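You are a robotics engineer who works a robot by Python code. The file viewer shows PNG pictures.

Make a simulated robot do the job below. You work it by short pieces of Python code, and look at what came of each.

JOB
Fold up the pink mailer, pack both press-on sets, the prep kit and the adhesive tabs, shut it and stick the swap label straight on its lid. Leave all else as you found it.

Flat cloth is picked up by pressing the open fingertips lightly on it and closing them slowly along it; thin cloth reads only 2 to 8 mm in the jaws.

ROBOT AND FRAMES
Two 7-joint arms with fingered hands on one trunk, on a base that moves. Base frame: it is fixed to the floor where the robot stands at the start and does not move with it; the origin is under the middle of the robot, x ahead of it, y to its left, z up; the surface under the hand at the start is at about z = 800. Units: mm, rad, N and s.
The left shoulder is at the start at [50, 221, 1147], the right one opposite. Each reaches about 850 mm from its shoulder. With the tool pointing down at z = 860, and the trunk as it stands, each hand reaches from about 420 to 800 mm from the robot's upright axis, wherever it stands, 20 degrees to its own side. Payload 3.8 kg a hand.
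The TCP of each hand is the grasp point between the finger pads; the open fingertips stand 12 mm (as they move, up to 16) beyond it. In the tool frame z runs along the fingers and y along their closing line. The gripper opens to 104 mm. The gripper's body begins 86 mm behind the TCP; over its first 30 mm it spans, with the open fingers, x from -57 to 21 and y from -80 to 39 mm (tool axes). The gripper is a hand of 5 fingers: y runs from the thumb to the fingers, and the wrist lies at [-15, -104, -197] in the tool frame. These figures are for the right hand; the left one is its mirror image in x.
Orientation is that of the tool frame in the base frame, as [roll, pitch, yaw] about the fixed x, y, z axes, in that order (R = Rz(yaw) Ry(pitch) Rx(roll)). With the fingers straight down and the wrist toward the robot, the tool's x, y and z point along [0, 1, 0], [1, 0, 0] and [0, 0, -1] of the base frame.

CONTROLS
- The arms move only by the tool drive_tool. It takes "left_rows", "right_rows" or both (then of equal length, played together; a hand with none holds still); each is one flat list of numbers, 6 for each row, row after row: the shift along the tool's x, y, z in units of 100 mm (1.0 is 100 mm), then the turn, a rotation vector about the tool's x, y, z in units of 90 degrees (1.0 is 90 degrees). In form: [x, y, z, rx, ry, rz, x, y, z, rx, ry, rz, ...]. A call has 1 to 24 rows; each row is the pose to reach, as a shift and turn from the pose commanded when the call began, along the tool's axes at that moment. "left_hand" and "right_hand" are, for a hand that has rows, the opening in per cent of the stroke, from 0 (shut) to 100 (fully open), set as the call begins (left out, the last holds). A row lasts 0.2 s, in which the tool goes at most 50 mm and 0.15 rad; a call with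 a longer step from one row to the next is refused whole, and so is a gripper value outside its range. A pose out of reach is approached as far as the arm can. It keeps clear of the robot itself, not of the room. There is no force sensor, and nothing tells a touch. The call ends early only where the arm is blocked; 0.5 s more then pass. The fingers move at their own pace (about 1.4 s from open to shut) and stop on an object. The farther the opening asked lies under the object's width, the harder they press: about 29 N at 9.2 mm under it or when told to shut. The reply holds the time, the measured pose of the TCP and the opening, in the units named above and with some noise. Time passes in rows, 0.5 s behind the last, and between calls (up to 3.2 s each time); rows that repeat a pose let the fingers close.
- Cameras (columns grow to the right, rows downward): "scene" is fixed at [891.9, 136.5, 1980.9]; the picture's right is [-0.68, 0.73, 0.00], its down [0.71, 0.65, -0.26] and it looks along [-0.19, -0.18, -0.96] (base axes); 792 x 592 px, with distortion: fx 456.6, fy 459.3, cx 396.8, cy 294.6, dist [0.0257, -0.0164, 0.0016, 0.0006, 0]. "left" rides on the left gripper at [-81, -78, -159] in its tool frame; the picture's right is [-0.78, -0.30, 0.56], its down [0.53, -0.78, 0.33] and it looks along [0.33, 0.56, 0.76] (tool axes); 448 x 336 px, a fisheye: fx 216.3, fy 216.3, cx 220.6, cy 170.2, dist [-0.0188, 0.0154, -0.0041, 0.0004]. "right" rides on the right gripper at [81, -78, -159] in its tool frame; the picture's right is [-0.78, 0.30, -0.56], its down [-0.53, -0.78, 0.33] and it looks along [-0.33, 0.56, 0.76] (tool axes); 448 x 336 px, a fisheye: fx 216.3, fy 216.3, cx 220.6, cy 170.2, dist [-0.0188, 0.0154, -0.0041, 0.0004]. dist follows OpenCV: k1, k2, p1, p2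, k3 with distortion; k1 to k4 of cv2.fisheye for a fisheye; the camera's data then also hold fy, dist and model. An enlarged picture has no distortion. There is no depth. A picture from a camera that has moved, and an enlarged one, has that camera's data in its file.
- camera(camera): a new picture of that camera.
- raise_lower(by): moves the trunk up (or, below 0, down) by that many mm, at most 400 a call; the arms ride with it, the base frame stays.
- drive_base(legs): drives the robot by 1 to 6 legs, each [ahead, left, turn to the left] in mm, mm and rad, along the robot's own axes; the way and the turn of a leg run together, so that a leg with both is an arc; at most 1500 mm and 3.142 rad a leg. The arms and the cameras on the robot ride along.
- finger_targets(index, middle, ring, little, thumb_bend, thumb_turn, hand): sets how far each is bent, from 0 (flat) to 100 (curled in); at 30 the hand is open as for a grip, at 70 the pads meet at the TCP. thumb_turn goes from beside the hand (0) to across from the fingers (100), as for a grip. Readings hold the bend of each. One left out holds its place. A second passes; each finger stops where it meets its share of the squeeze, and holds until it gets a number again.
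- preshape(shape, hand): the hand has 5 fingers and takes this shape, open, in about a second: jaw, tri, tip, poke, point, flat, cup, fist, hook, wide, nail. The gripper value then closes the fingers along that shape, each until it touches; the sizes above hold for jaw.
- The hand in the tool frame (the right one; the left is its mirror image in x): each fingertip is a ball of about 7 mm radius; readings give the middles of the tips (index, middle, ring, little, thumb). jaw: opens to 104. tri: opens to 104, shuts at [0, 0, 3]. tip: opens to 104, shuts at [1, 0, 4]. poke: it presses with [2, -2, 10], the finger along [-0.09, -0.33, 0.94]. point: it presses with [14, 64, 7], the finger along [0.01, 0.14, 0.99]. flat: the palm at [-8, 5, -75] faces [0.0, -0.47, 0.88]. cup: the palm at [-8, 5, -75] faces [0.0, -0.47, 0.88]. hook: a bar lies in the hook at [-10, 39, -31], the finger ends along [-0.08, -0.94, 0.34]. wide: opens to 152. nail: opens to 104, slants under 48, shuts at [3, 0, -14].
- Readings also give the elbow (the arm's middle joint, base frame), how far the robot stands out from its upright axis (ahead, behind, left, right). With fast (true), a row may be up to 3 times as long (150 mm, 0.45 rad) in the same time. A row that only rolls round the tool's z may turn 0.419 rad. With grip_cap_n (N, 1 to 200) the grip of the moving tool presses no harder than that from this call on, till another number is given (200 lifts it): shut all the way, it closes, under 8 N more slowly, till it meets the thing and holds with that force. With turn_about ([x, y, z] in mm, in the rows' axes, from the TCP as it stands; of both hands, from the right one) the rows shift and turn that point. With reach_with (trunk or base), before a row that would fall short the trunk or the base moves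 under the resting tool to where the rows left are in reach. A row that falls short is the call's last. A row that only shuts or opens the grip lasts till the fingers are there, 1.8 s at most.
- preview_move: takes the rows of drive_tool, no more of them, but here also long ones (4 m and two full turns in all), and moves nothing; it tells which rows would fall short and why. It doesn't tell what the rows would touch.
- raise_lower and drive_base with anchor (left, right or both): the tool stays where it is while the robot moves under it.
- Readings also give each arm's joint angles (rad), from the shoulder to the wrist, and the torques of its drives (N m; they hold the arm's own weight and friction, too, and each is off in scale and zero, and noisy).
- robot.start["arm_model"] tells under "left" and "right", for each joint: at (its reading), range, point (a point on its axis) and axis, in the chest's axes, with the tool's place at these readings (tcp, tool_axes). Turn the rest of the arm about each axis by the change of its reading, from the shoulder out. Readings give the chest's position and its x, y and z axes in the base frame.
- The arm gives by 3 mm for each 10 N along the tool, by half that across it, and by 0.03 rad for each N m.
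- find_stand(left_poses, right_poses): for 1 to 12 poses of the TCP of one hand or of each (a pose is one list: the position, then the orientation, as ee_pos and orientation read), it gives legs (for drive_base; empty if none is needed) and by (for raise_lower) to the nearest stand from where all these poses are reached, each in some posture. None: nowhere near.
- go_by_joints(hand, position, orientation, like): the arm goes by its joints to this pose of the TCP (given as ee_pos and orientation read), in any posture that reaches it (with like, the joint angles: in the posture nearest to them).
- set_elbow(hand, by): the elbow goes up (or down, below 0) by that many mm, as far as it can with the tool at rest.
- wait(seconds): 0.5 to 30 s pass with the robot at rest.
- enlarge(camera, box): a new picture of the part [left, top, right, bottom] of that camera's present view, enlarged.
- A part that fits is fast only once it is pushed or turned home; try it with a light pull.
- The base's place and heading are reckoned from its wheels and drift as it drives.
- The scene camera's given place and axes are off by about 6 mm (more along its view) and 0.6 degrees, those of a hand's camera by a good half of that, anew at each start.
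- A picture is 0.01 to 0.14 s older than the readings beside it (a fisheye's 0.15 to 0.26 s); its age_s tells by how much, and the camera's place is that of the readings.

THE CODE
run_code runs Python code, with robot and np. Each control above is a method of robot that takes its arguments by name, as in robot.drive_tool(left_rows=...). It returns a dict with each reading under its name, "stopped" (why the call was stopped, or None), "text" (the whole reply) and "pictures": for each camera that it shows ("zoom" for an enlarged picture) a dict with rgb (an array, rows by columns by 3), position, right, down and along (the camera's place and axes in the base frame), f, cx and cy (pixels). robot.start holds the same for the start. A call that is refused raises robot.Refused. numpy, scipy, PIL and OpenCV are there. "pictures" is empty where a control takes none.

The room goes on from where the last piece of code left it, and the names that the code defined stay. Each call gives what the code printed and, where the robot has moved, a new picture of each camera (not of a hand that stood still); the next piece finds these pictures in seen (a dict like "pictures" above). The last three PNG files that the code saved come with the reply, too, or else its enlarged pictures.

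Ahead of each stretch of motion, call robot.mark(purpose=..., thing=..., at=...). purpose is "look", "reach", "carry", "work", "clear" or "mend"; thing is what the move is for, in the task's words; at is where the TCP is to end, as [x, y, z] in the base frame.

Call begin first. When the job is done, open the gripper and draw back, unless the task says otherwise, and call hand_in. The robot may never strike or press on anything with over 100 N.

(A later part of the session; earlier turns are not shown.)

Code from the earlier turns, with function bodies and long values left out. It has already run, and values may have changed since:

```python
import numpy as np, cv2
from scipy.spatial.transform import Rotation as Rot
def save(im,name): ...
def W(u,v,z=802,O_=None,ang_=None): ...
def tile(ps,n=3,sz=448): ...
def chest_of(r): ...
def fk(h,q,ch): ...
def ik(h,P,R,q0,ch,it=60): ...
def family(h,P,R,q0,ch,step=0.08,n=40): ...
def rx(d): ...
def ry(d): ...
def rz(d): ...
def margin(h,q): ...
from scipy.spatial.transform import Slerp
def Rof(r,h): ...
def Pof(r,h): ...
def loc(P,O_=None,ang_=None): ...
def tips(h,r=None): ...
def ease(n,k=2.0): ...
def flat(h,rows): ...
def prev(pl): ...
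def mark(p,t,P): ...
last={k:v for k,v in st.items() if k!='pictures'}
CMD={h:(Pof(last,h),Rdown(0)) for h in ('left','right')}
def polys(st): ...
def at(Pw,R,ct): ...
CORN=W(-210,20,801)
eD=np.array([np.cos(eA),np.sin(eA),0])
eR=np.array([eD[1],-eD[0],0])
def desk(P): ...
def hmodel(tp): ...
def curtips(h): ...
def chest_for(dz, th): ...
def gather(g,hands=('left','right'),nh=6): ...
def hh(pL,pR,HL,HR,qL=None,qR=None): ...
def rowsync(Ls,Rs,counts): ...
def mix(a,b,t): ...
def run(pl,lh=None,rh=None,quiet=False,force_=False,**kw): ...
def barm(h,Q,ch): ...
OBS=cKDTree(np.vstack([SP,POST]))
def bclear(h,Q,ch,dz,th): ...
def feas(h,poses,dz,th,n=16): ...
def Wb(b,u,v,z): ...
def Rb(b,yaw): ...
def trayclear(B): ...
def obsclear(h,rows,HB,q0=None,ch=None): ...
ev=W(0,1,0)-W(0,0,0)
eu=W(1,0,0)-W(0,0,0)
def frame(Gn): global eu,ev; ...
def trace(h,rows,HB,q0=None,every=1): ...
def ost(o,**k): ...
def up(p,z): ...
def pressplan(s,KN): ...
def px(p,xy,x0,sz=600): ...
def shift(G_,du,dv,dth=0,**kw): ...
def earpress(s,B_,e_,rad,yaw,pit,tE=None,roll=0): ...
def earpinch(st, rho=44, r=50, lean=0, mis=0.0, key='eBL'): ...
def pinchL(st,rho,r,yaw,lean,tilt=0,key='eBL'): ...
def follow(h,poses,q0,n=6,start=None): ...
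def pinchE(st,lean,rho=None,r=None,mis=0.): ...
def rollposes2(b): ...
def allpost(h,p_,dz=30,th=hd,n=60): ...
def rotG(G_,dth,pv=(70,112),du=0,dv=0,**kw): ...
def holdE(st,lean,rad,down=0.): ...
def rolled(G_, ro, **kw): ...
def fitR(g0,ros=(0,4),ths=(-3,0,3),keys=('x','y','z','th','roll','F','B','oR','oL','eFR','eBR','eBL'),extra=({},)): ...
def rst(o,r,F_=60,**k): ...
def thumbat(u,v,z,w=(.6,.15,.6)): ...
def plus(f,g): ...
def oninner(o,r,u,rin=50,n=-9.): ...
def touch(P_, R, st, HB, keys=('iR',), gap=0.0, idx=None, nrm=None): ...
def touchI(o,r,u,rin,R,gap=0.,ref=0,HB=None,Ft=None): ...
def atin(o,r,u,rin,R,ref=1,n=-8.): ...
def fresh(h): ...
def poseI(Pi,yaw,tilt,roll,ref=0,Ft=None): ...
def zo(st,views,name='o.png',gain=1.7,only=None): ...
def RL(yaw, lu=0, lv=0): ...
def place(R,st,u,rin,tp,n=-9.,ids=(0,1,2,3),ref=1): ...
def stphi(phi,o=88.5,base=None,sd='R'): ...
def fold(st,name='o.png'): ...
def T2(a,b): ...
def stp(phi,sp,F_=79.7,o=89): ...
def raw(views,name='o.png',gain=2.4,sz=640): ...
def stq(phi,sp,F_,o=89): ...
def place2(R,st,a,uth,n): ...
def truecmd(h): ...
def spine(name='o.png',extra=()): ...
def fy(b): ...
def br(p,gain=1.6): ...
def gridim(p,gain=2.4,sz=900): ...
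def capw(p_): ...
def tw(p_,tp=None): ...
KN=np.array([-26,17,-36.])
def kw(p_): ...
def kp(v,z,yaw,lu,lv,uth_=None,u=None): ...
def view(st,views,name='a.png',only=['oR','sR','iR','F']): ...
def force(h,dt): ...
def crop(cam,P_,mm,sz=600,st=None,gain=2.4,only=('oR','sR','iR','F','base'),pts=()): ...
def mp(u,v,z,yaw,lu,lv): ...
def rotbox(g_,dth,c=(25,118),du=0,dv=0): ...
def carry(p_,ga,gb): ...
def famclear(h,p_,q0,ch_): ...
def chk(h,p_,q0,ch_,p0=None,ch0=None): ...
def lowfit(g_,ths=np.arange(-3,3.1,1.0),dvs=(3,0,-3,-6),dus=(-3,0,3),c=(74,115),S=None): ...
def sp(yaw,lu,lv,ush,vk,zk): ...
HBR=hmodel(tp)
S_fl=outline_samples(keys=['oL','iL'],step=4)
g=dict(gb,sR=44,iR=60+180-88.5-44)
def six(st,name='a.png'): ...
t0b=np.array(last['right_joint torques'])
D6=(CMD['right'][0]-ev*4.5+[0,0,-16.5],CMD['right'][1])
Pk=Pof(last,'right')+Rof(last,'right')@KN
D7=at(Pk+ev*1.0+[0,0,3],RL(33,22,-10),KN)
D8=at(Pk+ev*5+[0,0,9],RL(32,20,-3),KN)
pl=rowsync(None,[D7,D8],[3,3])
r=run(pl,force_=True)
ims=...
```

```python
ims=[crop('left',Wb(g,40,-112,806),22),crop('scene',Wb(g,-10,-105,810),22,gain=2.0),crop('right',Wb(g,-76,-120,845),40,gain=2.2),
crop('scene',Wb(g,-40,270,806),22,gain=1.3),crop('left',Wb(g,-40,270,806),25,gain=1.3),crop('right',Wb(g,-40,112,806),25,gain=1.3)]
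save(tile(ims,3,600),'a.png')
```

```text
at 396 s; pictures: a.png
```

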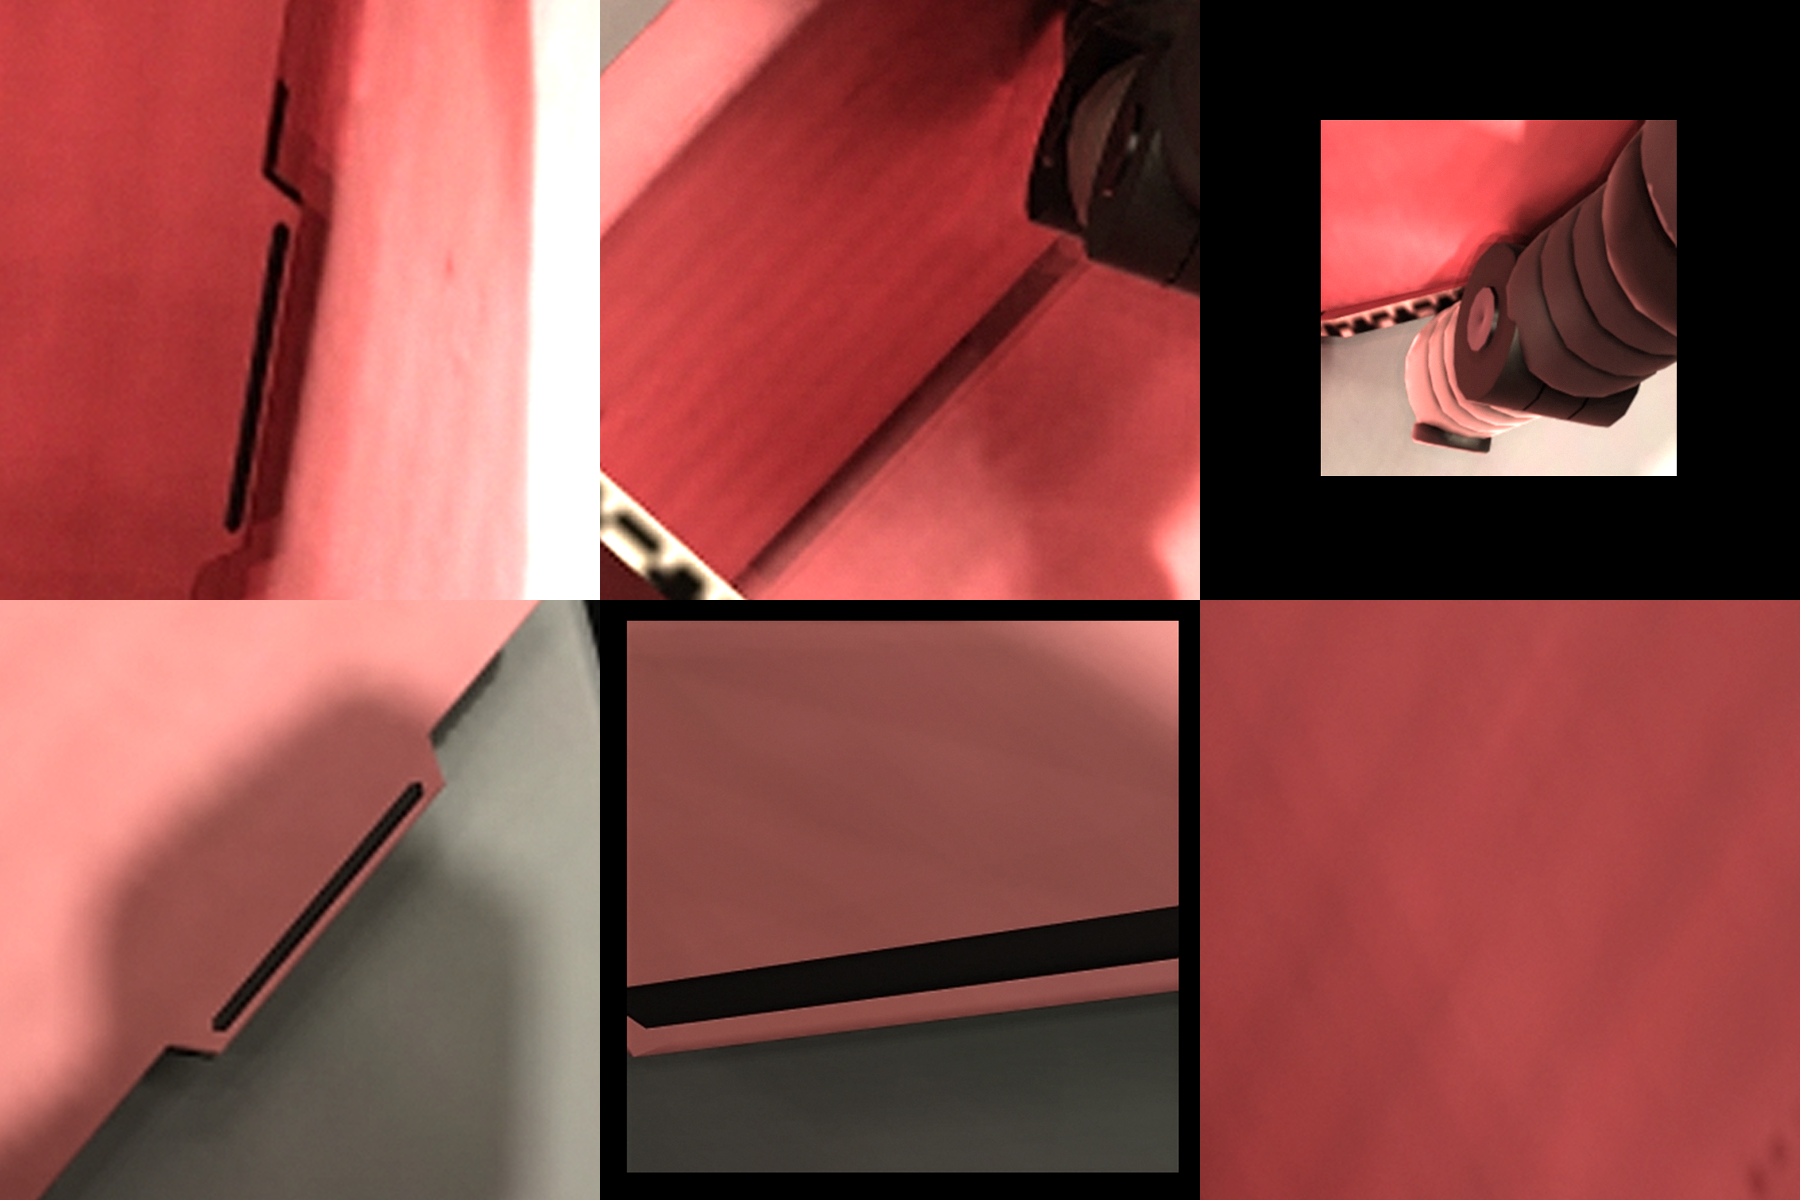

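```python
def Jof(h,q,ch_):
    p,R,pts,axs=fk(h,np.array(q,float),ch_); return np.vstack([np.cross(axs,p-pts).T/1000.,axs.T]),p,R
c30=chest_for(30,np.degrees(-0.368)); c92=chest_for(92,np.degrees(-0.368))
def Wd(th,x): return rz(th)@np.array(x,float)
DATA=[([1.28,0.08,-1.53,1.38,-2.58,1.05,-2.0],c30,Wd(-6.3,[-0.3,-0.9,13.6]),Wd(-6.3,[1.1,0.3,8.9]),[-0.8,-0.8,0]),
([1.36,-0.04,-1.66,1.3,-2.63,1.19,-2.0],c30,Wd(-6.3,[-3.8,3.6,21.5]),Wd(-6.3,[-0.8,4.6,13]),[-0.7,-1.1,0.2]),
([1.4,0.05,-1.71,1.39,-2.57,1.02,-2.24],c30,Wd(-6.3,[-4.8,3.3,28.6]),Wd(-6.3,[0.6,6.4,16.8]),[-0.7,-1.7,0.2]),
([1.42,0.05,-1.74,1.36,-2.49,0.99,-2.38],c30,Wd(-6.3,[-1.8,2.3,11.5]),Wd(-6.3,[2.4,1.9,6.4]),[-0.6,-0.4,0.3]),
([1.24,-0.06,-1.67,0.89,-2.33,0.59,-2.37],c92,Wd(0,[-1.7,1.1,11.1]),Wd(0,[1.1,1.9,7.6]),[-0.5,-1.2,0.2]),
([1.31,-0.04,-1.96,0.98,-2.79,0.44,-2.18],c92,Wd(0,[1.1,-0.5,16.1]),Wd(0,[2.6,1.5,9.7]),[0,-0.8,0.4])]
A_=[];b_=[]
for q,c_,F_,dv_,dr in DATA:
    J,p,R=Jof('right',q,c_); w=np.r_[F_,np.cross(R@KN/1000.,F_)]; tau=J.T@w
    A_.append(J*tau*np.array([1000/0.8]*3+[57.3/0.2]*3)[:,None]); b_.append(np.r_[dv_/0.8,np.array(dr)/0.2])
from scipy.optimize import nnls
A_=np.vstack(A_); b_=np.concatenate(b_)
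cj,res=nnls(A_,b_); print('k',(1/np.maximum(cj,1e-6)).round(),'rms',res/np.sqrt(len(b_)))
G_=np.array([[1,0,0],[1,0,0],[1,0,0],[1,0,0],[0,1,0],[0,0,1],[0,0,1.]]); c3,res=nnls(A_@G_,b_); cj3=G_@c3; print('k grouped',(1/np.maximum(cj3,1e-6)).round(),res/np.sqrt(len(b_)))
def comp(h,q,ch_,c=None):
    J,p,R=Jof(h,q,ch_); kn=KN*[1 if h=='right' else -1,1,1]; w=np.r_[0,0,1.,np.cross(R@kn/1000.,[0,0,1.])]; return (J@((cj3 if c is None else c)*(J.T@w)))[:3]*1000
for d in DATA: print(comp('right',d[0],d[1]).round(2),comp('right',d[0],d[1],cj).round(2))
s0=robot.start; print([k for k in s0 if 'joint' in k or 'ee_pos' in k],s0.get('right_ee_pos'))
print(comp('right',s0['right_joint angles'],chest_of(s0)).round(2),comp('right',s0['right_joint angles'],chest_of(s0),cj).round(2))
```

```text
k [    633.     672.    1837.     861.     776. 1000000.      41.] rms 2.4819640751884697
k grouped [    860.     860.     860.     860.     255. 1000000. 1000000.] 2.613763006149697
[0.28 0.08 0.54] [0.25 0.1  0.54]
[0.29 0.06 0.5 ] [0.26 0.06 0.5 ]
[0.3  0.07 0.52] [0.27 0.05 0.5 ]
[0.31 0.06 0.51] [0.29 0.03 0.5 ]
[0.3  0.09 0.53] [0.33 0.08 0.6 ]
[0.34 0.04 0.54] [0.38 0.   0.59]
['left_ee_pos', 'left_joint angles', 'left_joint torques', 'right_ee_pos', 'right_joint angles', 'right_joint torques'] [512.0, -135.9, 1024.8]
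[ 0.17 -0.03  0.47] [0.12 0.01 0.45]
at 396 s; pictures: none, as the robot has not moved
```

```python
def RK(b,yaw,lean,roll=0):  # yaw in the box frame, lean about the tool's x (wrist backward), roll about the tool's y
    return Rb(b,yaw)@rx(-lean)@ry(roll)
print((RK(g,43,16)@[0,0,1])@np.array([eu,ev,[0,0,1]]).T)
hd=np.degrees(-0.368)
for (x,y,th) in ((633,33,-0.4),(560,30,-15),(520,10,-25),(490,-20,-30),(460,-30,-35),(480,40,-25),(450,0,-35)):
    b=dict(g,x=x,y=y,th=th); o=[]
    for dz,h_ in ((92,hd),(150,hd),(92,hd+15),(150,hd+15)):
        c_=chest_for(dz,h_); P_=at(Wb(b,-15,-110,872),RK(b,43,16),KN); cl,Q=feas('right',[P_],dz,h_,n=16)
        Fm=family('right',*P_,Q[0],c_,step=0.08,n=20)
        if not len(Fm): o.append('none'); continue
        Fm=np.array(Fm); cc=bclear('right',Fm,c_,dz,h_); ok=[i for i in range(len(Fm)) if cc[i]>25 and margin('right',Fm[i])>0.1]
        if not ok: o.append('clr%.0f'%cc.max()); continue
        cz=[comp('right',Fm[i],c_)[2] for i in ok]; ez=[fk('right',Fm[i],c_)[2][3][2] for i in ok]
        o.append('c %.2f-%.2f elb %.0f-%.0f'%(min(cz),max(cz),min(ez),max(ez)))
    print((x,y,th),o)
```

```text
[ 0.2   0.19 -0.96]
(633, 33, -0.4) ['c 0.52-0.53 elb 1155-1178', 'none', 'c 0.57-0.58 elb 1201-1215', 'c 0.55-0.56 elb 1197-1217']
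(560, 30, -15) ['c 0.56-0.63 elb 1016-1100', 'c 0.50-0.67 elb 1036-1171', 'c 0.59-0.61 elb 977-1070', 'c 0.57-0.62 elb 1016-1126']
(520, 10, -25) ['c 0.38-0.59 elb 978-1246', 'c 0.38-0.61 elb 1024-1250', 'c 0.42-0.56 elb 978-1219', 'c 0.51-0.56 elb 1009-1140']
(490, -20, -30) ['c 0.40-0.56 elb 979-1210', 'c 0.43-0.56 elb 1018-1193', 'c 0.39-0.52 elb 978-1201', 'c 0.38-0.52 elb 1014-1229']
(460, -30, -35) ['c 0.33-0.52 elb 977-1224', 'c 0.33-0.53 elb 1036-1238', 'c 0.32-0.48 elb 1011-1213', 'c 0.33-0.48 elb 1066-1229']
(480, 40, -25) ['c 0.33-0.56 elb 978-1247', 'c 0.34-0.57 elb 1029-1246', 'c 0.37-0.53 elb 975-1215', 'c 0.36-0.53 elb 1021-1234']
(450, 0, -35) ['c 0.32-0.52 elb 983-1220', 'c 0.31-0.52 elb 1052-1234', 'c 0.34-0.36 elb 1163-1181', 'c 0.34-0.38 elb 1176-1207']
at 396 s; pictures: none, as the robot has not moved
```

```python
print(CORN,eR,eD)
def boxclear(b):
    Q=polys(b); P=np.vstack([Q[k][i]+(Q[k][(i+1)%len(Q[k])]-Q[k][i])*np.linspace(0,1,6)[:,None] for k in ('oL','iL','F','base') for i in range(len(Q[k]))])
    return trayclear(np.c_[P,np.zeros(len(P))]), np.array([desk(p) for p in Q['base']]).round()
c_=chest_of(last); dz=92
for (x,y,th) in ((520,10,-25),(500,10,-28),(480,10,-30),(490,-20,-30),(470,-10,-35),(500,30,-25)):
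    b=dict(g,x=x,y=y,th=th); P_=at(Wb(b,-15,-110,872),RK(b,43,16),KN); cl,Q=feas('right',[P_],dz,hd,n=16)
    Fm=np.array(family('right',*P_,Q[0],c_,step=0.12,n=20)); cc=bclear('right',Fm,c_,dz,hd)
    pl_=carry(CMD['left'],g,b); cL,QL=feas('left',[pl_],dz,hd)
    print((x,y,th),'tray/desk',boxclear(b)[0].round(),boxclear(b)[1].tolist(),'left',cL.round())
    print('   ',[(int(fk('right',q,c_)[2][3][2]),round(float(comp('right',q,c_)[2]),2),int(c),round(float(margin('right',q)),2)) for q,c in list(zip(Fm,cc))[::3]])
```

```text
[387.73  70.68 801.  ] [-0.6 -0.8  0. ] [ 0.8 -0.6  0. ]
(520, 10, -25) tray/desk 90.0 [[-131.0, 45.0], [-162.0, 191.0], [70.0, 240.0], [100.0, 94.0]] left [60.]
    [(966, 0.61, -12, 0.11), (955, 0.6, -21, 0.3), (957, 0.6, 4, 0.47), (969, 0.6, 20, 0.61), (991, 0.6, 38, 0.71), (1019, 0.59, 56, 0.78), (1052, 0.57, 53, 0.8), (1089, 0.54, 51, 0.8), (1127, 0.51, 50, 0.67), (1167, 0.47, 50, 0.47), (1206, 0.43, 51, 0.29), (1242, 0.39, 53, 0.13), (1270, 0.35, 56, 0.0)]
(500, 10, -28) tray/desk 81.0 [[-124.0, 34.0], [-147.0, 181.0], [87.0, 218.0], [110.0, 71.0]] left [60.]
    [(970, 0.58, -16, 0.09), (955, 0.58, -21, 0.28), (952, 0.58, -2, 0.45), (961, 0.58, 13, 0.6), (980, 0.58, 28, 0.71), (1006, 0.57, 51, 0.71), (1038, 0.56, 53, 0.71), (1074, 0.53, 51, 0.71), (1113, 0.5, 50, 0.7), (1155, 0.46, 50, 0.5), (1197, 0.42, 51, 0.32), (1237, 0.37, 53, 0.15), (1272, 0.32, 56, 0.01)]
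(480, 10, -30) tray/desk 71.0 [[-116.0, 22.0], [-133.0, 170.0], [102.0, 198.0], [120.0, 50.0]] left [60.]
    [(972, 0.55, -11, 0.11), (956, 0.55, -20, 0.3), (951, 0.55, -3, 0.47), (957, 0.56, 11, 0.62), (974, 0.56, 24, 0.64), (999, 0.56, 45, 0.64), (1030, 0.54, 52, 0.64), (1066, 0.52, 51, 0.64), (1105, 0.48, 50, 0.64), (1148, 0.44, 50, 0.5), (1192, 0.4, 51, 0.32), (1234, 0.35, 53, 0.16), (1270, 0.3, 56, 0.02)]
(490, -20, -30) tray/desk 94.0 [[-98.0, 48.0], [-115.0, 196.0], [120.0, 224.0], [138.0, 77.0]] left [60.]
    [(981, 0.56, -14, 0.02), (960, 0.55, -17, 0.22), (951, 0.55, -3, 0.41), (954, 0.55, 9, 0.57), (967, 0.56, 18, 0.64), (989, 0.56, 37, 0.64), (1017, 0.56, 54, 0.64), (1050, 0.54, 52, 0.64), (1086, 0.52, 50, 0.64), (1124, 0.49, 50, 0.64), (1165, 0.45, 50, 0.45), (1206, 0.4, 51, 0.27), (1246, 0.36, 54, 0.1)]
(470, -10, -35) tray/desk 89.0 [[-101.0, 36.0], [-106.0, 185.0], [131.0, 193.0], [136.0, 44.0]] left [61.]
    [(980, 0.53, -10, 0.09), (960, 0.52, -17, 0.28), (951, 0.53, -3, 0.46), (954, 0.53, 7, 0.58), (967, 0.54, 18, 0.58), (990, 0.54, 37, 0.58), (1018, 0.53, 48, 0.58), (1052, 0.51, 48, 0.58), (1090, 0.48, 50, 0.58), (1132, 0.44, 50, 0.54), (1176, 0.4, 51, 0.36), (1220, 0.35, 53, 0.19), (1260, 0.29, 56, 0.05)]
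(500, 30, -25) tray/desk 64.0 [[-135.0, 17.0], [-166.0, 163.0], [66.0, 212.0], [96.0, 66.0]] left [60.]
    [(968, 0.59, -14, 0.11), (955, 0.59, -21, 0.29), (954, 0.59, -2, 0.46), (964, 0.59, 16, 0.6), (984, 0.58, 32, 0.7), (1012, 0.57, 55, 0.75), (1044, 0.55, 53, 0.75), (1081, 0.53, 51, 0.75), (1121, 0.49, 50, 0.66), (1163, 0.45, 50, 0.46), (1205, 0.41, 51, 0.29), (1243, 0.36, 54, 0.13), (1273, 0.32, 57, 0.0)]
at 396 s; pictures: none, as the robot has not moved
```

```python
tp=curtips('right'); HBR=hmodel(tp); HBL=hmodel(curtips('left'))
gT=dict(g,x=488.,y=8.,th=-30.)
R0=(Pof(last,'right')+[0,0,-6.5],CMD['right'][1]); L0=(Pof(last,'left')+[0,0,3.0],CMD['left'][1])
print(loc(L0[0]).round(1))
def gmix(a,b,t): return dict(a,**{k:a[k]+(b[k]-a[k])*t for k in ('x','y','th')})
n=14; e=ease(n,2.5)
pl={'left':[mix(CMD['left'],L0,0.5),L0]+[carry(L0,g,gmix(g,gT,t)) for t in e],'right':[mix(CMD['right'],R0,0.5),R0]+[carry(R0,g,gmix(g,gT,t)) for t in e]}
qR=trace('right',pl['right'],HBR,every=3); qL=trace('left',pl['left'],HBL,every=3); prev(pl)
print(hh(pl['left'][-1],pl['right'][-1],HBL,HBR,qL,qR),obsclear('left',pl['left'],HBL),obsclear('right',pl['right'],HBR),[boxclear(gmix(g,gT,t))[0].round() for t in (0,.3,.6,1)])
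print(bclear('right',qR[None],chest_of(last),92,hd))
```

```text
[ 15.4 122.4 832.4]
['41(9)', '40(9)', '87(9) m0.00', '97(9) m0.03', '110(9) m0.07', '117(9)'] [ 1.6  -0.07 -2.3   1.78 -2.76  1.28 -1.19] [ 226. -279. 1219.]
['133(16)', '137(16)', '141(16)', '149(16)', '161(16)', '169(16)'] [ 0.65  1.03 -0.9   1.31  2.08 -1.08 -2.37] [ 288.  381. 1117.]
PREVIEW right hand would fall short: row 7 (row 7: joint 5 at its end (1 is at the shoulder); short by 15.0 mm and 0.035 rad; another posture of the arm reaches the last pose; with reach_with the robot looks for a place from which the rows are in reach)
left fingertips at the last pose, as now bent (base frame): [[559.0, 109.0, 826.0], [571.0, 98.0, 835.0], [580.0, 90.0, 848.0], [560.0, 61.0, 866.0], [574.0, 110.0, 833.0]]
right fingertips at the last pose, as now bent (base frame): [[422.0, -47.0, 840.0], [413.0, -63.0, 843.0], [382.0, -64.0, 903.0], [388.0, -76.0, 910.0], [360.0, -66.0, 827.0]]
('d 135 L11 R5', [-121.0, 69.0, 901.0], [-212.0, -57.0, 921.0]) sign/poster 133 tray 77 zmin 812 sign/poster 39 tray 147 zmin 820 [np.float64(113.0), np.float64(100.0), np.float64(89.0), np.float64(78.0)]
[56.52]
at 396 s; pictures: scene
```

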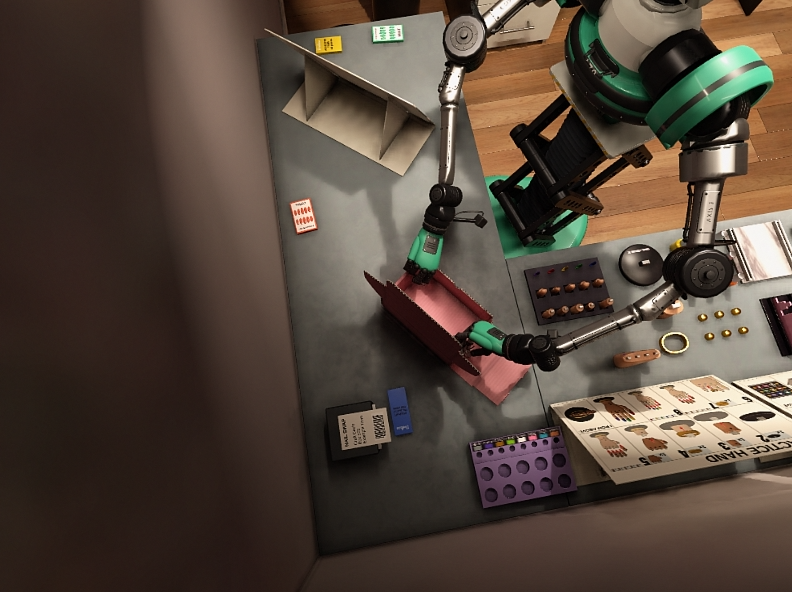

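```python
mw=R0[0]+R0[1]@tp[1]
def mkplan(Rend,n=14,front=1.6):
    e=ease(n,2.5); Rr=[]
    for t in e:
        R_=Slerp([0,1],Rot.from_matrix([R0[1],Rend]))(min(1,t*front)).as_matrix(); Rr.append(carry(at(mw,R_,tp[1]),g,gmix(g,gT,t)))
    return {'left':[mix(CMD['left'],L0,0.5),L0]+[carry(L0,g,gmix(g,gT,t)) for t in e],'right':[mix(CMD['right'],R0,0.5),R0]+Rr}
print(tw(R0)[[1,4]].round(1))
for a in ((33,18,1),(34,16,4),(35,14,6),(36,13,9)):
    pl=mkplan(RL(*a)); e_=at(mw,RL(*a),tp[1]); print(a,tw(e_)[4].round(1),kw(e_).round(1),loc(e_[0]+e_[1]@np.array([-5,-49,-30.])).round(1)); trace('right',pl['right'],HBR,every=3); prev(pl)
print(loc(R0[0]+R0[1]@np.array([-5,-49,-30.])).round(1))
```

```text
[[ -29.7  -99.3  843.2]
 [ -73.5 -127.6  827.2]]
(33, 18, 1) [ -73.6 -127.3  827. ] [ -22.9 -105.3  885.2] [ -84.6 -123.2  858.5]
['41(9)', '40(9)', '52(9) ERR18 m0.00', '135(9) m0.01', '150(9) m0.05', '159(9) m0.07'] [ 1.82 -0.26 -2.49  1.81 -2.67  1.11 -0.85] [ 231. -229. 1277.]
PREVIEW right hand would fall short: row 7, 8, 9, 10, 11 (row 7: joint 5 at its end (1 is at the shoulder); short by 11.0 mm and 0.035 rad; another posture of the arm reaches the last pose; with reach_with the robot looks for a place from which the rows are in reach)
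left fingertips at the last pose, as now bent (base frame): [[559.0, 109.0, 826.0], [571.0, 98.0, 835.0], [580.0, 90.0, 848.0], [560.0, 61.0, 866.0], [574.0, 110.0, 833.0]]
right fingertips at the last pose, as now bent (base frame): [[422.0, -46.0, 841.0], [413.0, -63.0, 843.0], [382.0, -69.0, 902.0], [389.0, -81.0, 909.0], [360.0, -65.0
(34, 16, 4) [ -73.6 -127.3  827.1] [ -21.3 -107.1  884.6] [ -83.6 -124.9  859.2]
['41(9)', '39(9)', '51(9) m0.00', '126(12) ERR33 m0.00', '150(9) m0.02', '158(9) m0.05'] [ 1.85 -0.25 -2.52  1.83 -2.72  1.06 -0.77] [ 230. -233. 1284.]
PREVIEW right hand would fall short: row 7, 8, 9, 10, 11, 12, 13 (row 7: joint 5 at its end (1 is at the shoulder); short by 3.0 mm and 0.017 rad; another posture of the arm reaches the last pose; with reach_with the robot looks for a place from which the rows are in reach)
left fingertips at the last pose, as now bent (base frame): [[559.0, 109.0, 826.0], [571.0, 98.0, 835.0], [580.0, 90.0, 848.0], [560.0, 61.0, 866.0], [574.0, 110.0, 833.0]]
right fingertips at the last pose, as now bent (base frame): [[421.0, -46.0, 842.0], [413.0, -63.0, 843.0], [383.0, -73.0, 902.0], [389.0, -85.0, 908.0], [360.0
(35, 14, 6) [ -73.6 -127.7  827.7] [ -19.8 -108.2  884. ] [ -82.5 -126.5  860.2]
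['41(9)', '39(9)', '49(9) m0.02', '69(12) ERR58 m0.00', '148(9) m0.01', '157(9) m0.04'] [ 1.87 -0.23 -2.53  1.85 -2.77  1.01 -0.72] [ 229. -238. 1289.]
PREVIEW right hand would fall short: row 8, 9, 10, 11, 12, 13, 14 (row 8: joint 5 at its end (1 is at the shoulder); short by 7.0 mm and 0.017 rad; another posture of the arm reaches the last pose; with reach_with the robot looks for a place from which the rows are in reach)
left fingertips at the last pose, as now bent (base frame): [[559.0, 109.0, 826.0], [571.0, 98.0, 835.0], [580.0, 90.0, 848.0], [560.0, 61.0, 866.0], [574.0, 110.0, 833.0]]
right fingertips at the last pose, as now bent (base frame): [[421.0, -46.0, 843.0], [413.0, -63.0, 843.0], [384.0, -76.0, 902.0], [391.0, -88.0, 907.0], [360.
(36, 13, 9) [ -73.3 -127.8  827. ] [ -19.  -110.   883.4] [ -81.7 -128.3  859.6]
['41(9)', '39(9)', '48(9) m0.04', '42(12) ERR99 m0.00', '150(12) ERR9 m0.00', '154(9) m0.01'] [ 1.88 -0.22 -2.56  1.86 -2.85  0.98 -0.63] [ 229. -240. 1292.]
PREVIEW right hand would fall short: row 8, 9, 10, 11, 12, 13, 14, 15, 16 (row 8: joint 5 at its end (1 is at the shoulder); short by 3.0 mm and 0.017 rad; another posture of the arm reaches the last pose; with reach_with the robot looks for a place from which the rows are in reach)
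left fingertips at the last pose, as now bent (base frame): [[559.0, 109.0, 826.0], [571.0, 98.0, 835.0], [580.0, 90.0, 848.0], [560.0, 61.0, 866.0], [574.0, 110.0, 833.0]]
right fingertips at the last pose, as now bent (base frame): [[421.0, -46.0, 844.0], [413.0, -63.0, 843.0], [383.0, -80.0, 901.0], [390.0, -92.0, 906.0
[ -85.4 -121.3  858. ]
at 396 s; pictures: scene
```

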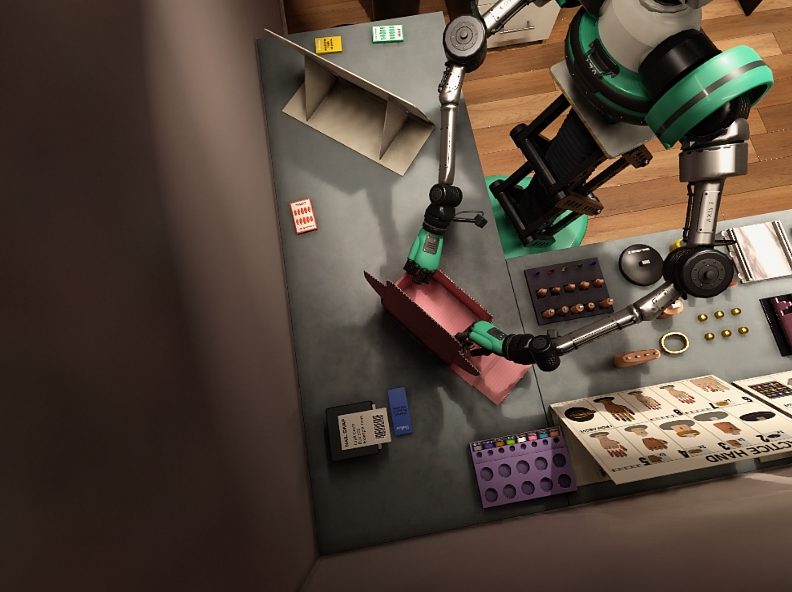

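```python
for yaw,lean,roll in ((43,16,0),(43,18,-4),(46,16,-4),(42,20,-6)):
    Rk=RK(g,yaw,lean,roll); K0=at(mw+[0,0,3],Rk,tp[1]); print((yaw,lean,roll),tw(K0)[4].round(1),kw(K0).round(1),(Rk@[0,0,1]).round(2))
    rows=[mix(CMD['right'],K0,t) for t in (.2,.4,.6,.8,1)]+[carry(K0,g,gmix(g,gT,t)) for t in ease(14,2.5)]
    trace('right',rows,HBR,every=2); q=robot.preview_move(right_rows=flat('right',rows)); print('   ',q['text'][:200].split('\n')[0])
P_=at(Wb(gT,-15,-110,872),RK(gT,43,16),KN); cl,Q=feas('right',[P_],92,hd,n=16); Fm=np.array(family('right',*P_,Q[0],chest_of(last),step=0.12,n=20)); print(Fm[::5].round(2))
```

```text
(43, 16, 0) [ -68.9 -133.5  829.8] [ -17.6 -108.6  886.4] [ 0.2   0.19 -0.96]
['38(9)', '48(11) ERR45 m0.00', '30(12) ERR200 m0.00', '21(12) ERR133 m0.00', '24(11)', '41(11)', '61(12) m0.07', '54(13) ERR104 m0.00', '84(17) ERR167 m0.00', '151(73) ERR21 m0.00'] [ 1.94 -0.24 -2.57  1.87 -2.86  0.88 -0.66] [ 226. -233. 1309.]
    right hand would fall short: row 14, 15, 16, 17, 18, 19 (row 14: joint 5 at its end (1 is at the shoulder); short by 4.0 mm and 0.017 rad; another posture of the arm reaches the last pose; with reach_
(43, 18, -4) [ -68.3 -133.2  827.9] [ -20.7 -107.8  887.3] [ 0.27  0.16 -0.95]
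['37(9)', '41(9)', '63(11) m0.00', '44(11)', '30(11)', '49(11)', '78(13) ERR76 m0.00', '28(16) ERR192 m0.00', '156(73) ERR20 m0.00', '165(9) ERR15 m0.00'] [ 1.91 -0.26 -2.57  1.88 -2.86  0.98 -0.7 ] [ 228. -229. 1300.]
    right hand would fall short: row 13, 14, 15, 16, 17, 18, 19 (row 13: joint 5 at its end (1 is at the shoulder); short by 11.0 mm and 0.035 rad; another posture of the arm reaches the last pose; with r
(46, 16, -4) [ -66.9 -135.6  829.7] [ -19.3 -106.3  887.3] [ 0.24  0.15 -0.96]
['38(9)', '75(9) m0.04', '62(11) m0.03', '53(11)', '31(11)', '42(11)', '60(11) m0.00', '55(16) ERR127 m0.00', '148(73) ERR23 m0.00', '157(73) ERR18 m0.00'] [ 1.93 -0.25 -2.57  1.87 -2.86  0.9  -0.73] [ 226. -231. 1307.]
    right hand would fall short: row 14, 15, 16, 17, 18, 19 (row 14: joint 5 at its end (1 is at the shoulder); short by 8.0 mm and 0.017 rad; another posture of the arm reaches the last pose; with reach_
(42, 20, -6) [ -68.4 -132.1  826.1] [ -22.9 -108.   887.7] [ 0.32  0.15 -0.93]
['37(9)', '32(9)', '43(11)', '25(11)', '37(11)', '60(11) m0.00', '98(12) ERR22 m0.00', '98(16) ERR48 m0.00', '90(16) ERR73 m0.00', '87(16) ERR83 m0.00'] [ 0.22  0.3  -0.77  1.86 -2.86  0.81 -3.  ] [ -18. -302.  967.]
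    right hand would fall short: row 12, 13, 14, 15, 16, 17, 18, 19 (row 12: joint 5 at its end (1 is at the shoulder); short by 12.0 mm and 0.035 rad; another posture of the arm reaches the last pose; wi
[[-0.22 -0.3  -0.46  1.85 -0.11 -0.83 -0.36]
 [-0.03  0.   -0.66  1.85 -0.11 -0.86  0.07]
 [ 0.22  0.25 -0.93  1.85 -0.1  -0.9   0.48]
 [ 0.53  0.4  -1.24  1.85 -0.07 -0.92  0.86]
 [ 0.86  0.45 -1.59  1.85 -0.03 -0.94  1.2 ]
 [ 1.2   0.39 -1.93  1.85  0.01 -0.94  1.55]
 [ 1.5   0.23 -2.24  1.85  0.05 -0.93  1.93]
 [ 1.75 -0.03 -2.5   1.85  0.08 -0.91  2.33]]
at 396 s; pictures: scene
```

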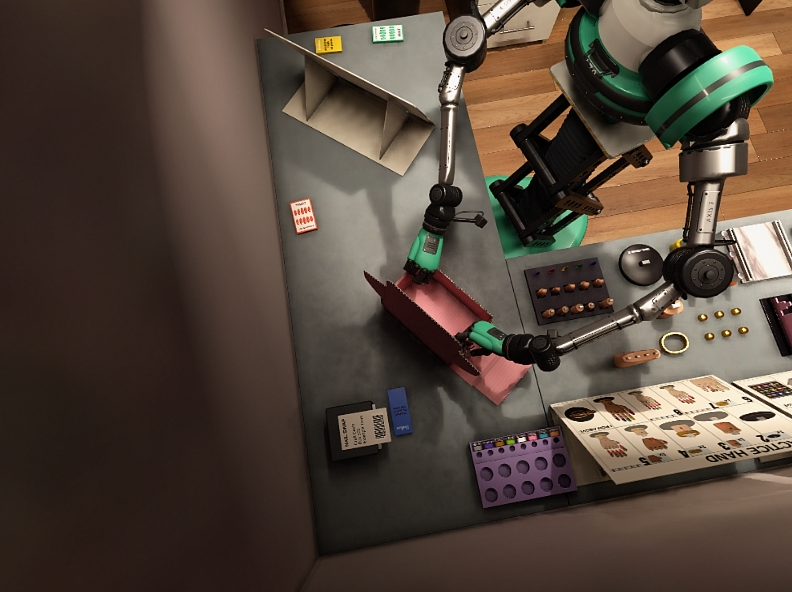

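```python
c_=chest_of(last); res=[]
S=np.array([[1.3,0.1,-1.8,1.6,-2.5,0.9,-2.2],[1.6,0.0,-2.2,1.7,-2.4,0.9,-1.9]])
for x in (480,510,540,570):
  for y in (-20,5,30):
    for th in (-30,-20,-10):
      b=dict(g,x=x,y=y,th=th); tc,dk=boxclear(b)
      if tc<22 or (dk[:,1].min()<8): continue
      for yaw in (45,55,65,75):
        P_=at(Wb(b,-20,-110,872),RK(b,yaw,14),KN); q,e=ik('right',*P_,S[0],c_,100)
        if e*300>1: q,e=ik('right',*P_,S[1],c_,100)
        if e*300>1: continue
        Fm=np.array(family('right',*P_,q,c_,step=0.15,n=12)); 
        if not len(Fm): continue
        B,rr,pt=barm('right',Fm,c_); cc=(OBS.query(B.reshape(-1,3))[0].reshape(B.shape[:2])-rr).min(1); mg=np.array([margin('right',q) for q in Fm]); ok=(cc>30)&(mg>0.12)
        if not ok.any(): continue
        cz=np.array([comp('right',q,c_)[2] for q in Fm]); i=np.where(ok)[0][cz[ok].argmin()]
        res.append((round(float(cz[i]),2),x,y,th,yaw,int(pt[i,3,2]),int(pt[ok,3,2].min()),int(cc[i]),round(float(mg[i]),2),int(tc),Fm[i].round(2).tolist()))
res.sort(); 
for r_ in res[:28]: print(r_)
```

```text
(0.41, 510, 30, -20, 75, 1213, 1208, 35, 0.2, 57, [1.58, 0.28, -2.27, 1.56, -1.97, -0.03, -2.8])
(0.41, 540, 30, -20, 75, 1232, 1232, 30, 0.16, 85, [1.65, 0.13, -2.41, 1.42, -2.07, -0.16, -2.53])
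(0.42, 480, -20, -30, 75, 1163, 1114, 54, 0.15, 86, [1.35, 0.6, -2.01, 1.83, -2.71, 0.27, -2.28])
(0.43, 480, -20, -20, 65, 1177, 1125, 40, 0.16, 51, [1.42, 0.57, -2.07, 1.77, -2.71, 0.2, -2.23])
(0.43, 480, 5, -30, 75, 1145, 1086, 63, 0.18, 72, [1.27, 0.56, -1.93, 1.82, -2.68, 0.34, -2.35])
(0.44, 480, 30, -30, 75, 1136, 1073, 72, 0.14, 61, [1.24, 0.5, -1.91, 1.81, -2.72, 0.39, -2.31])
(0.44, 510, -20, -30, 75, 1177, 1122, 35, 0.2, 110, [1.42, 0.51, -2.07, 1.71, -2.66, 0.2, -2.24])
(0.44, 510, 5, -30, 75, 1169, 1106, 48, 0.16, 98, [1.39, 0.46, -2.04, 1.71, -2.7, 0.25, -2.2])
(0.44, 510, 30, -30, 75, 1162, 1093, 57, 0.13, 86, [1.37, 0.4, -2.02, 1.7, -2.73, 0.3, -2.16])
(0.44, 510, 30, -20, 65, 1176, 1103, 46, 0.14, 57, [1.43, 0.37, -2.08, 1.64, -2.73, 0.23, -2.1])
(0.45, 510, 5, -20, 65, 1182, 1131, 36, 0.16, 66, [1.45, 0.42, -2.1, 1.65, -2.7, 0.18, -2.14])
(0.45, 540, 5, -30, 75, 1187, 1130, 36, 0.13, 124, [1.47, 0.35, -2.13, 1.58, -2.73, 0.16, -2.05])
(0.45, 540, 30, -30, 75, 1176, 1116, 45, 0.19, 111, [1.43, 0.31, -2.08, 1.57, -2.67, 0.22, -2.13])
(0.46, 540, 30, -20, 65, 1187, 1130, 36, 0.2, 85, [1.48, 0.28, -2.13, 1.51, -2.66, 0.15, -2.08])
(0.46, 570, 30, -30, 75, 1192, 1144, 40, 0.18, 137, [1.5, 0.2, -2.17, 1.44, -2.69, 0.12, -2.0])
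(0.46, 570, 30, -20, 65, 1199, 1187, 31, 0.2, 113, [1.53, 0.17, -2.21, 1.36, -2.66, 0.05, -1.98])
(0.46, 570, 30, -10, 55, 1222, 1212, 35, 0.17, 82, [1.62, 0.06, -2.39, 1.28, -1.7, -0.1, -2.75])
(0.48, 480, -20, -30, 65, 1090, 1040, 75, 0.13, 86, [0.96, 0.65, -1.6, 1.88, -2.74, 0.54, -2.47])
(0.49, 480, -20, -20, 55, 1112, 1049, 59, 0.15, 51, [1.09, 0.63, -1.71, 1.83, -2.72, 0.47, -2.39])
(0.49, 510, -20, -30, 65, 1121, 1044, 55, 0.13, 110, [1.16, 0.57, -1.78, 1.77, -2.73, 0.46, -2.31])
(0.49, 510, -20, -20, 55, 1139, 1064, 41, 0.16, 78, [1.24, 0.54, -1.86, 1.71, -2.71, 0.39, -2.26])
(0.49, 540, 5, -20, 55, 1158, 1056, 39, 0.13, 93, [1.35, 0.38, -1.97, 1.58, -2.74, 0.35, -2.07])
(0.49, 540, 30, -10, 45, 1167, 1067, 41, 0.12, 53, [1.4, 0.28, -2.03, 1.49, -2.74, 0.32, -1.99])
(0.49, 570, 30, -30, 65, 1153, 1046, 50, 0.15, 137, [1.34, 0.27, -1.96, 1.5, -2.71, 0.38, -2.07])
(0.49, 570, 30, -20, 55, 1167, 1067, 43, 0.17, 113, [1.4, 0.23, -2.03, 1.43, -2.69, 0.3, -2.01])
(0.49, 570, 30, -10, 45, 1186, 1090, 38, 0.13, 82, [1.47, 0.17, -2.14, 1.35, -2.74, 0.22, -1.85])
(0.5, 480, 5, -30, 65, 1057, 1019, 90, 0.12, 72, [0.81, 0.58, -1.45, 1.87, -2.74, 0.63, -2.59])
(0.5, 510, 5, -30, 65, 1100, 1033, 67, 0.13, 98, [1.07, 0.52, -1.69, 1.76, -2.73, 0.53, -2.37])
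at 396 s; pictures: none, as the robot has not moved
```

```python
for (x,y,th) in ((600,32,-8),(590,32,-10),(580,35,-10),(600,38,-13)):
  gT=dict(g,x=x,y=y,th=th)
  for yaw,lean,roll in ((45,15,-2),):
    Rk=RK(g,yaw,lean,roll); K0=at(mw+[0,0,3],Rk,tp[1]); KT=carry(K0,g,gT)
    rows=[R0]+[carry(R0,g,gmix(g,gT,t)) for t in ease(6,2)]+[mix(carry(R0,g,gT),KT,t) for t in (.2,.4,.6,.8,1)]+[up(KT,-z) for z in (10,20,30,40)]
    print((x,y,th),boxclear(gT)[0].round(),kw(K0).round(1),tw(K0)[4].round(1)); qq=trace('right',rows,HBR,every=2); q=robot.preview_move(right_rows=flat('right',rows)); print('   ',q['text'][:200].split('\n')[0],comp('right',qq,chest_of(last)).round(2))
```

```text
(600, 32, -8) 105.0 [ -17.8 -106.8  886.8] [ -67.8 -135.1  830.7]
['40(9)', '41(9)', '46(9) m0.03', '50(9) m0.00', '43(9)', '38(11)', '35(11)', '33(11)'] [ 1.37  0.05 -2.13  1.06 -2.45  0.09 -2.2 ] [ 206. -305. 1158.]
    every row is in reach [0.36 0.05 0.49]
(590, 32, -10) 102.0 [ -17.8 -106.8  886.8] [ -67.8 -135.1  830.7]
['40(9)', '41(9)', '49(9) m0.00', '64(9) m0.00', '57(9) m0.01', '50(11) m0.05', '41(11) m0.05', '37(11) m0.01'] [ 1.39  0.07 -2.15  1.16 -2.86  0.17 -1.75] [ 205. -313. 1163.]
    every row is in reach [0.36 0.05 0.49]
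(580, 35, -10) 92.0 [ -17.8 -106.8  886.8] [ -67.8 -135.1  830.7]
['40(9)', '41(9)', '56(9) m0.00', '93(9) m0.00', '54(9) m0.01', '48(11) m0.08', '41(11)', '38(11) m0.05'] [ 1.37  0.11 -2.1   1.21 -2.83  0.21 -1.84] [ 199. -322. 1157.]
    right hand would fall short: row 6, 8, 9 (row 6: joint 5 at its end (1 is at the shoulder); short by 13.0 mm and 0.035 rad; another posture of the arm reaches the last pose; with reach_with the robot  [0.35 0.07 0.49]
(600, 38, -13) 119.0 [ -17.8 -106.8  886.8] [ -67.8 -135.1  830.7]
['40(9)', '43(9)', '53(9) m0.00', '62(9) m0.01', '53(9) m0.06', '48(9)', '43(9)', '39(9)'] [ 1.34  0.06 -2.06  1.14 -2.75  0.24 -1.92] [ 202. -308. 1150.]
    every row is in reach [0.35 0.07 0.49]
at 396 s; pictures: scene
```

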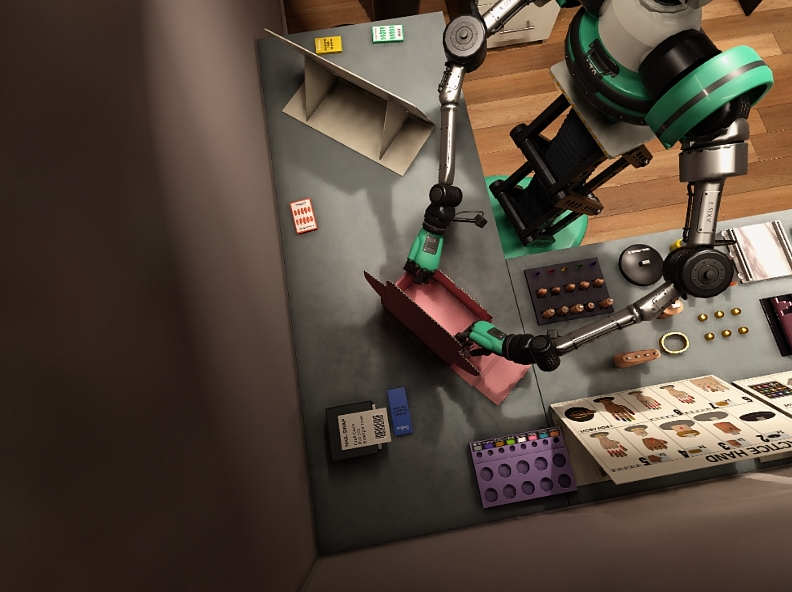

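```python
gT=dict(g,x=604.,y=36.,th=-11.)
K0=at(mw+[0,0,4.5]+ev*1.0,RK(g,45,11,0),tp[1]); KT=carry(K0,g,gT); print(kw(K0).round(1),tw(K0)[[1,4]].round(1))
LT=carry(L0,g,gT); e=ease(6,2)
pl={'right':[mix(CMD['right'],R0,0.5),R0]+[carry(R0,g,gmix(g,gT,t)) for t in e]+[mix(carry(R0,g,gT),KT,t) for t in (0.05,.2,.45,.7,.9,1)],
    'left':[mix(CMD['left'],L0,0.5),L0]+[carry(L0,g,gmix(g,gT,t)) for t in e]+[up(LT,-z) for z in (7,13,13,13,13,13)]}
trace('right',pl['right'],HBR,every=2); q=prev(pl)
assert 'every row is in reach' in q['text']
mark('mend','pink mailer: lock the right side wall',KT[0])
r=run(pl,force_=True); print(r['right_bend'],r['right_fingertips'])
gT=dict(gT,F=87,oR=89,sR=55,iR=78+180-89-55); ps=gather(gT)
g=lowfit(gT,ths=np.arange(-2,4.1,1.0),dvs=(3,0,-3),dus=(-3,0,3),S=S_fl); frame(g)
print(loc(tips('right')).round(1), kw((Pof(last,'right'),Rof(last,'right'))).round(1), kw(CMD['right']).round(1))
view(g,[('left',W(-30,-112,875),36),('right',W(-60,-60,860),90),('scene',W(-10,-110,880),24),('left',W(30,-110,830),36),('left',W(-60,100,850),110),('scene',W(74,-110,840),30)])
```

```text
[ -14.8 -104.7  887.5] [[ -29.7  -98.3  847.7]
 [ -68.5 -134.7  835.9]]
['41(9)', '40(9)', '46(9) m0.06', '55(9) m0.01', '55(9) m0.02', '48(9)', '55(11)'] [ 1.58 -0.01 -2.26  1.16 -2.12  0.14 -2.24] [ 221. -296. 1213.]
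PREVIEW every row is in reach
left fingertips at the last pose, as now bent (base frame): [[638.0, 154.0, 813.0], [653.0, 148.0, 822.0], [664.0, 143.0, 835.0], [655.0, 110.0, 853.0], [652.0, 161.0, 821.0]]
right fingertips at the last pose, as now bent (base frame): [[554.0, -35.0, 847.0], [556.0, -55.0, 848.0], [543.0, -81.0, 908.0], [555.0, -88.0, 912.0], [511.0, -83.0, 836.0]]
L loc [  9.8 120.4 831.1] dev [ 1.5  0.1 11.7] drot [-0.5 -0.8  0.4] open 0.0 q [ 0.69  0.97 -0.85  1.07  2.09 -0.97 -2.28] elb [ 301.  367. 1113.]
R loc [-86.2 -81.3 849.6] dev [-0.3  0.2  0.7] drot [-0.1 -0.4  0.1] open 56.4 q [ 1.51  0.04 -2.15  1.18 -2.1   0.2  -2.38] elb [ 222. -306. 1198.]
  sign clr 50 chest [-16.7, 4.8, 1247.0] t 399.8 stopped None
[67.0, 72.0, 99.0, 99.0, 30.0, 100.0] [[5.0, 11.4, 4.0], [-11.1, 2.4, 1.9], [-25.1, -9.9, -62.0], [-38.4, -2.5, -65.1], [-13.3, -58.1, 0.7]]
[(76.0, 4.0, -3.0, -3.0), (64.0, 4.0, -3.0, 0.0), (62.0, 3.0, -3.0, -3.0), (60.0, 3.0, -3.0, 0.0)]
{'x': 626.69, 'y': 27.35, 'th': -0.65, 'oL': 0.58} n 164 rms 0.83
[[ -72.3  -65.   847.9]
 [ -70.8  -83.5  848.3]
 [ -83.2 -108.7  908.6]
 [ -70.1 -115.8  913.2]
 [-118.4 -119.3  837.6]] [-56.7 -91.6 888.4] [-56.2 -91.9 887.5]
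at 400 s; pictures: scene, right, left, a.png
```

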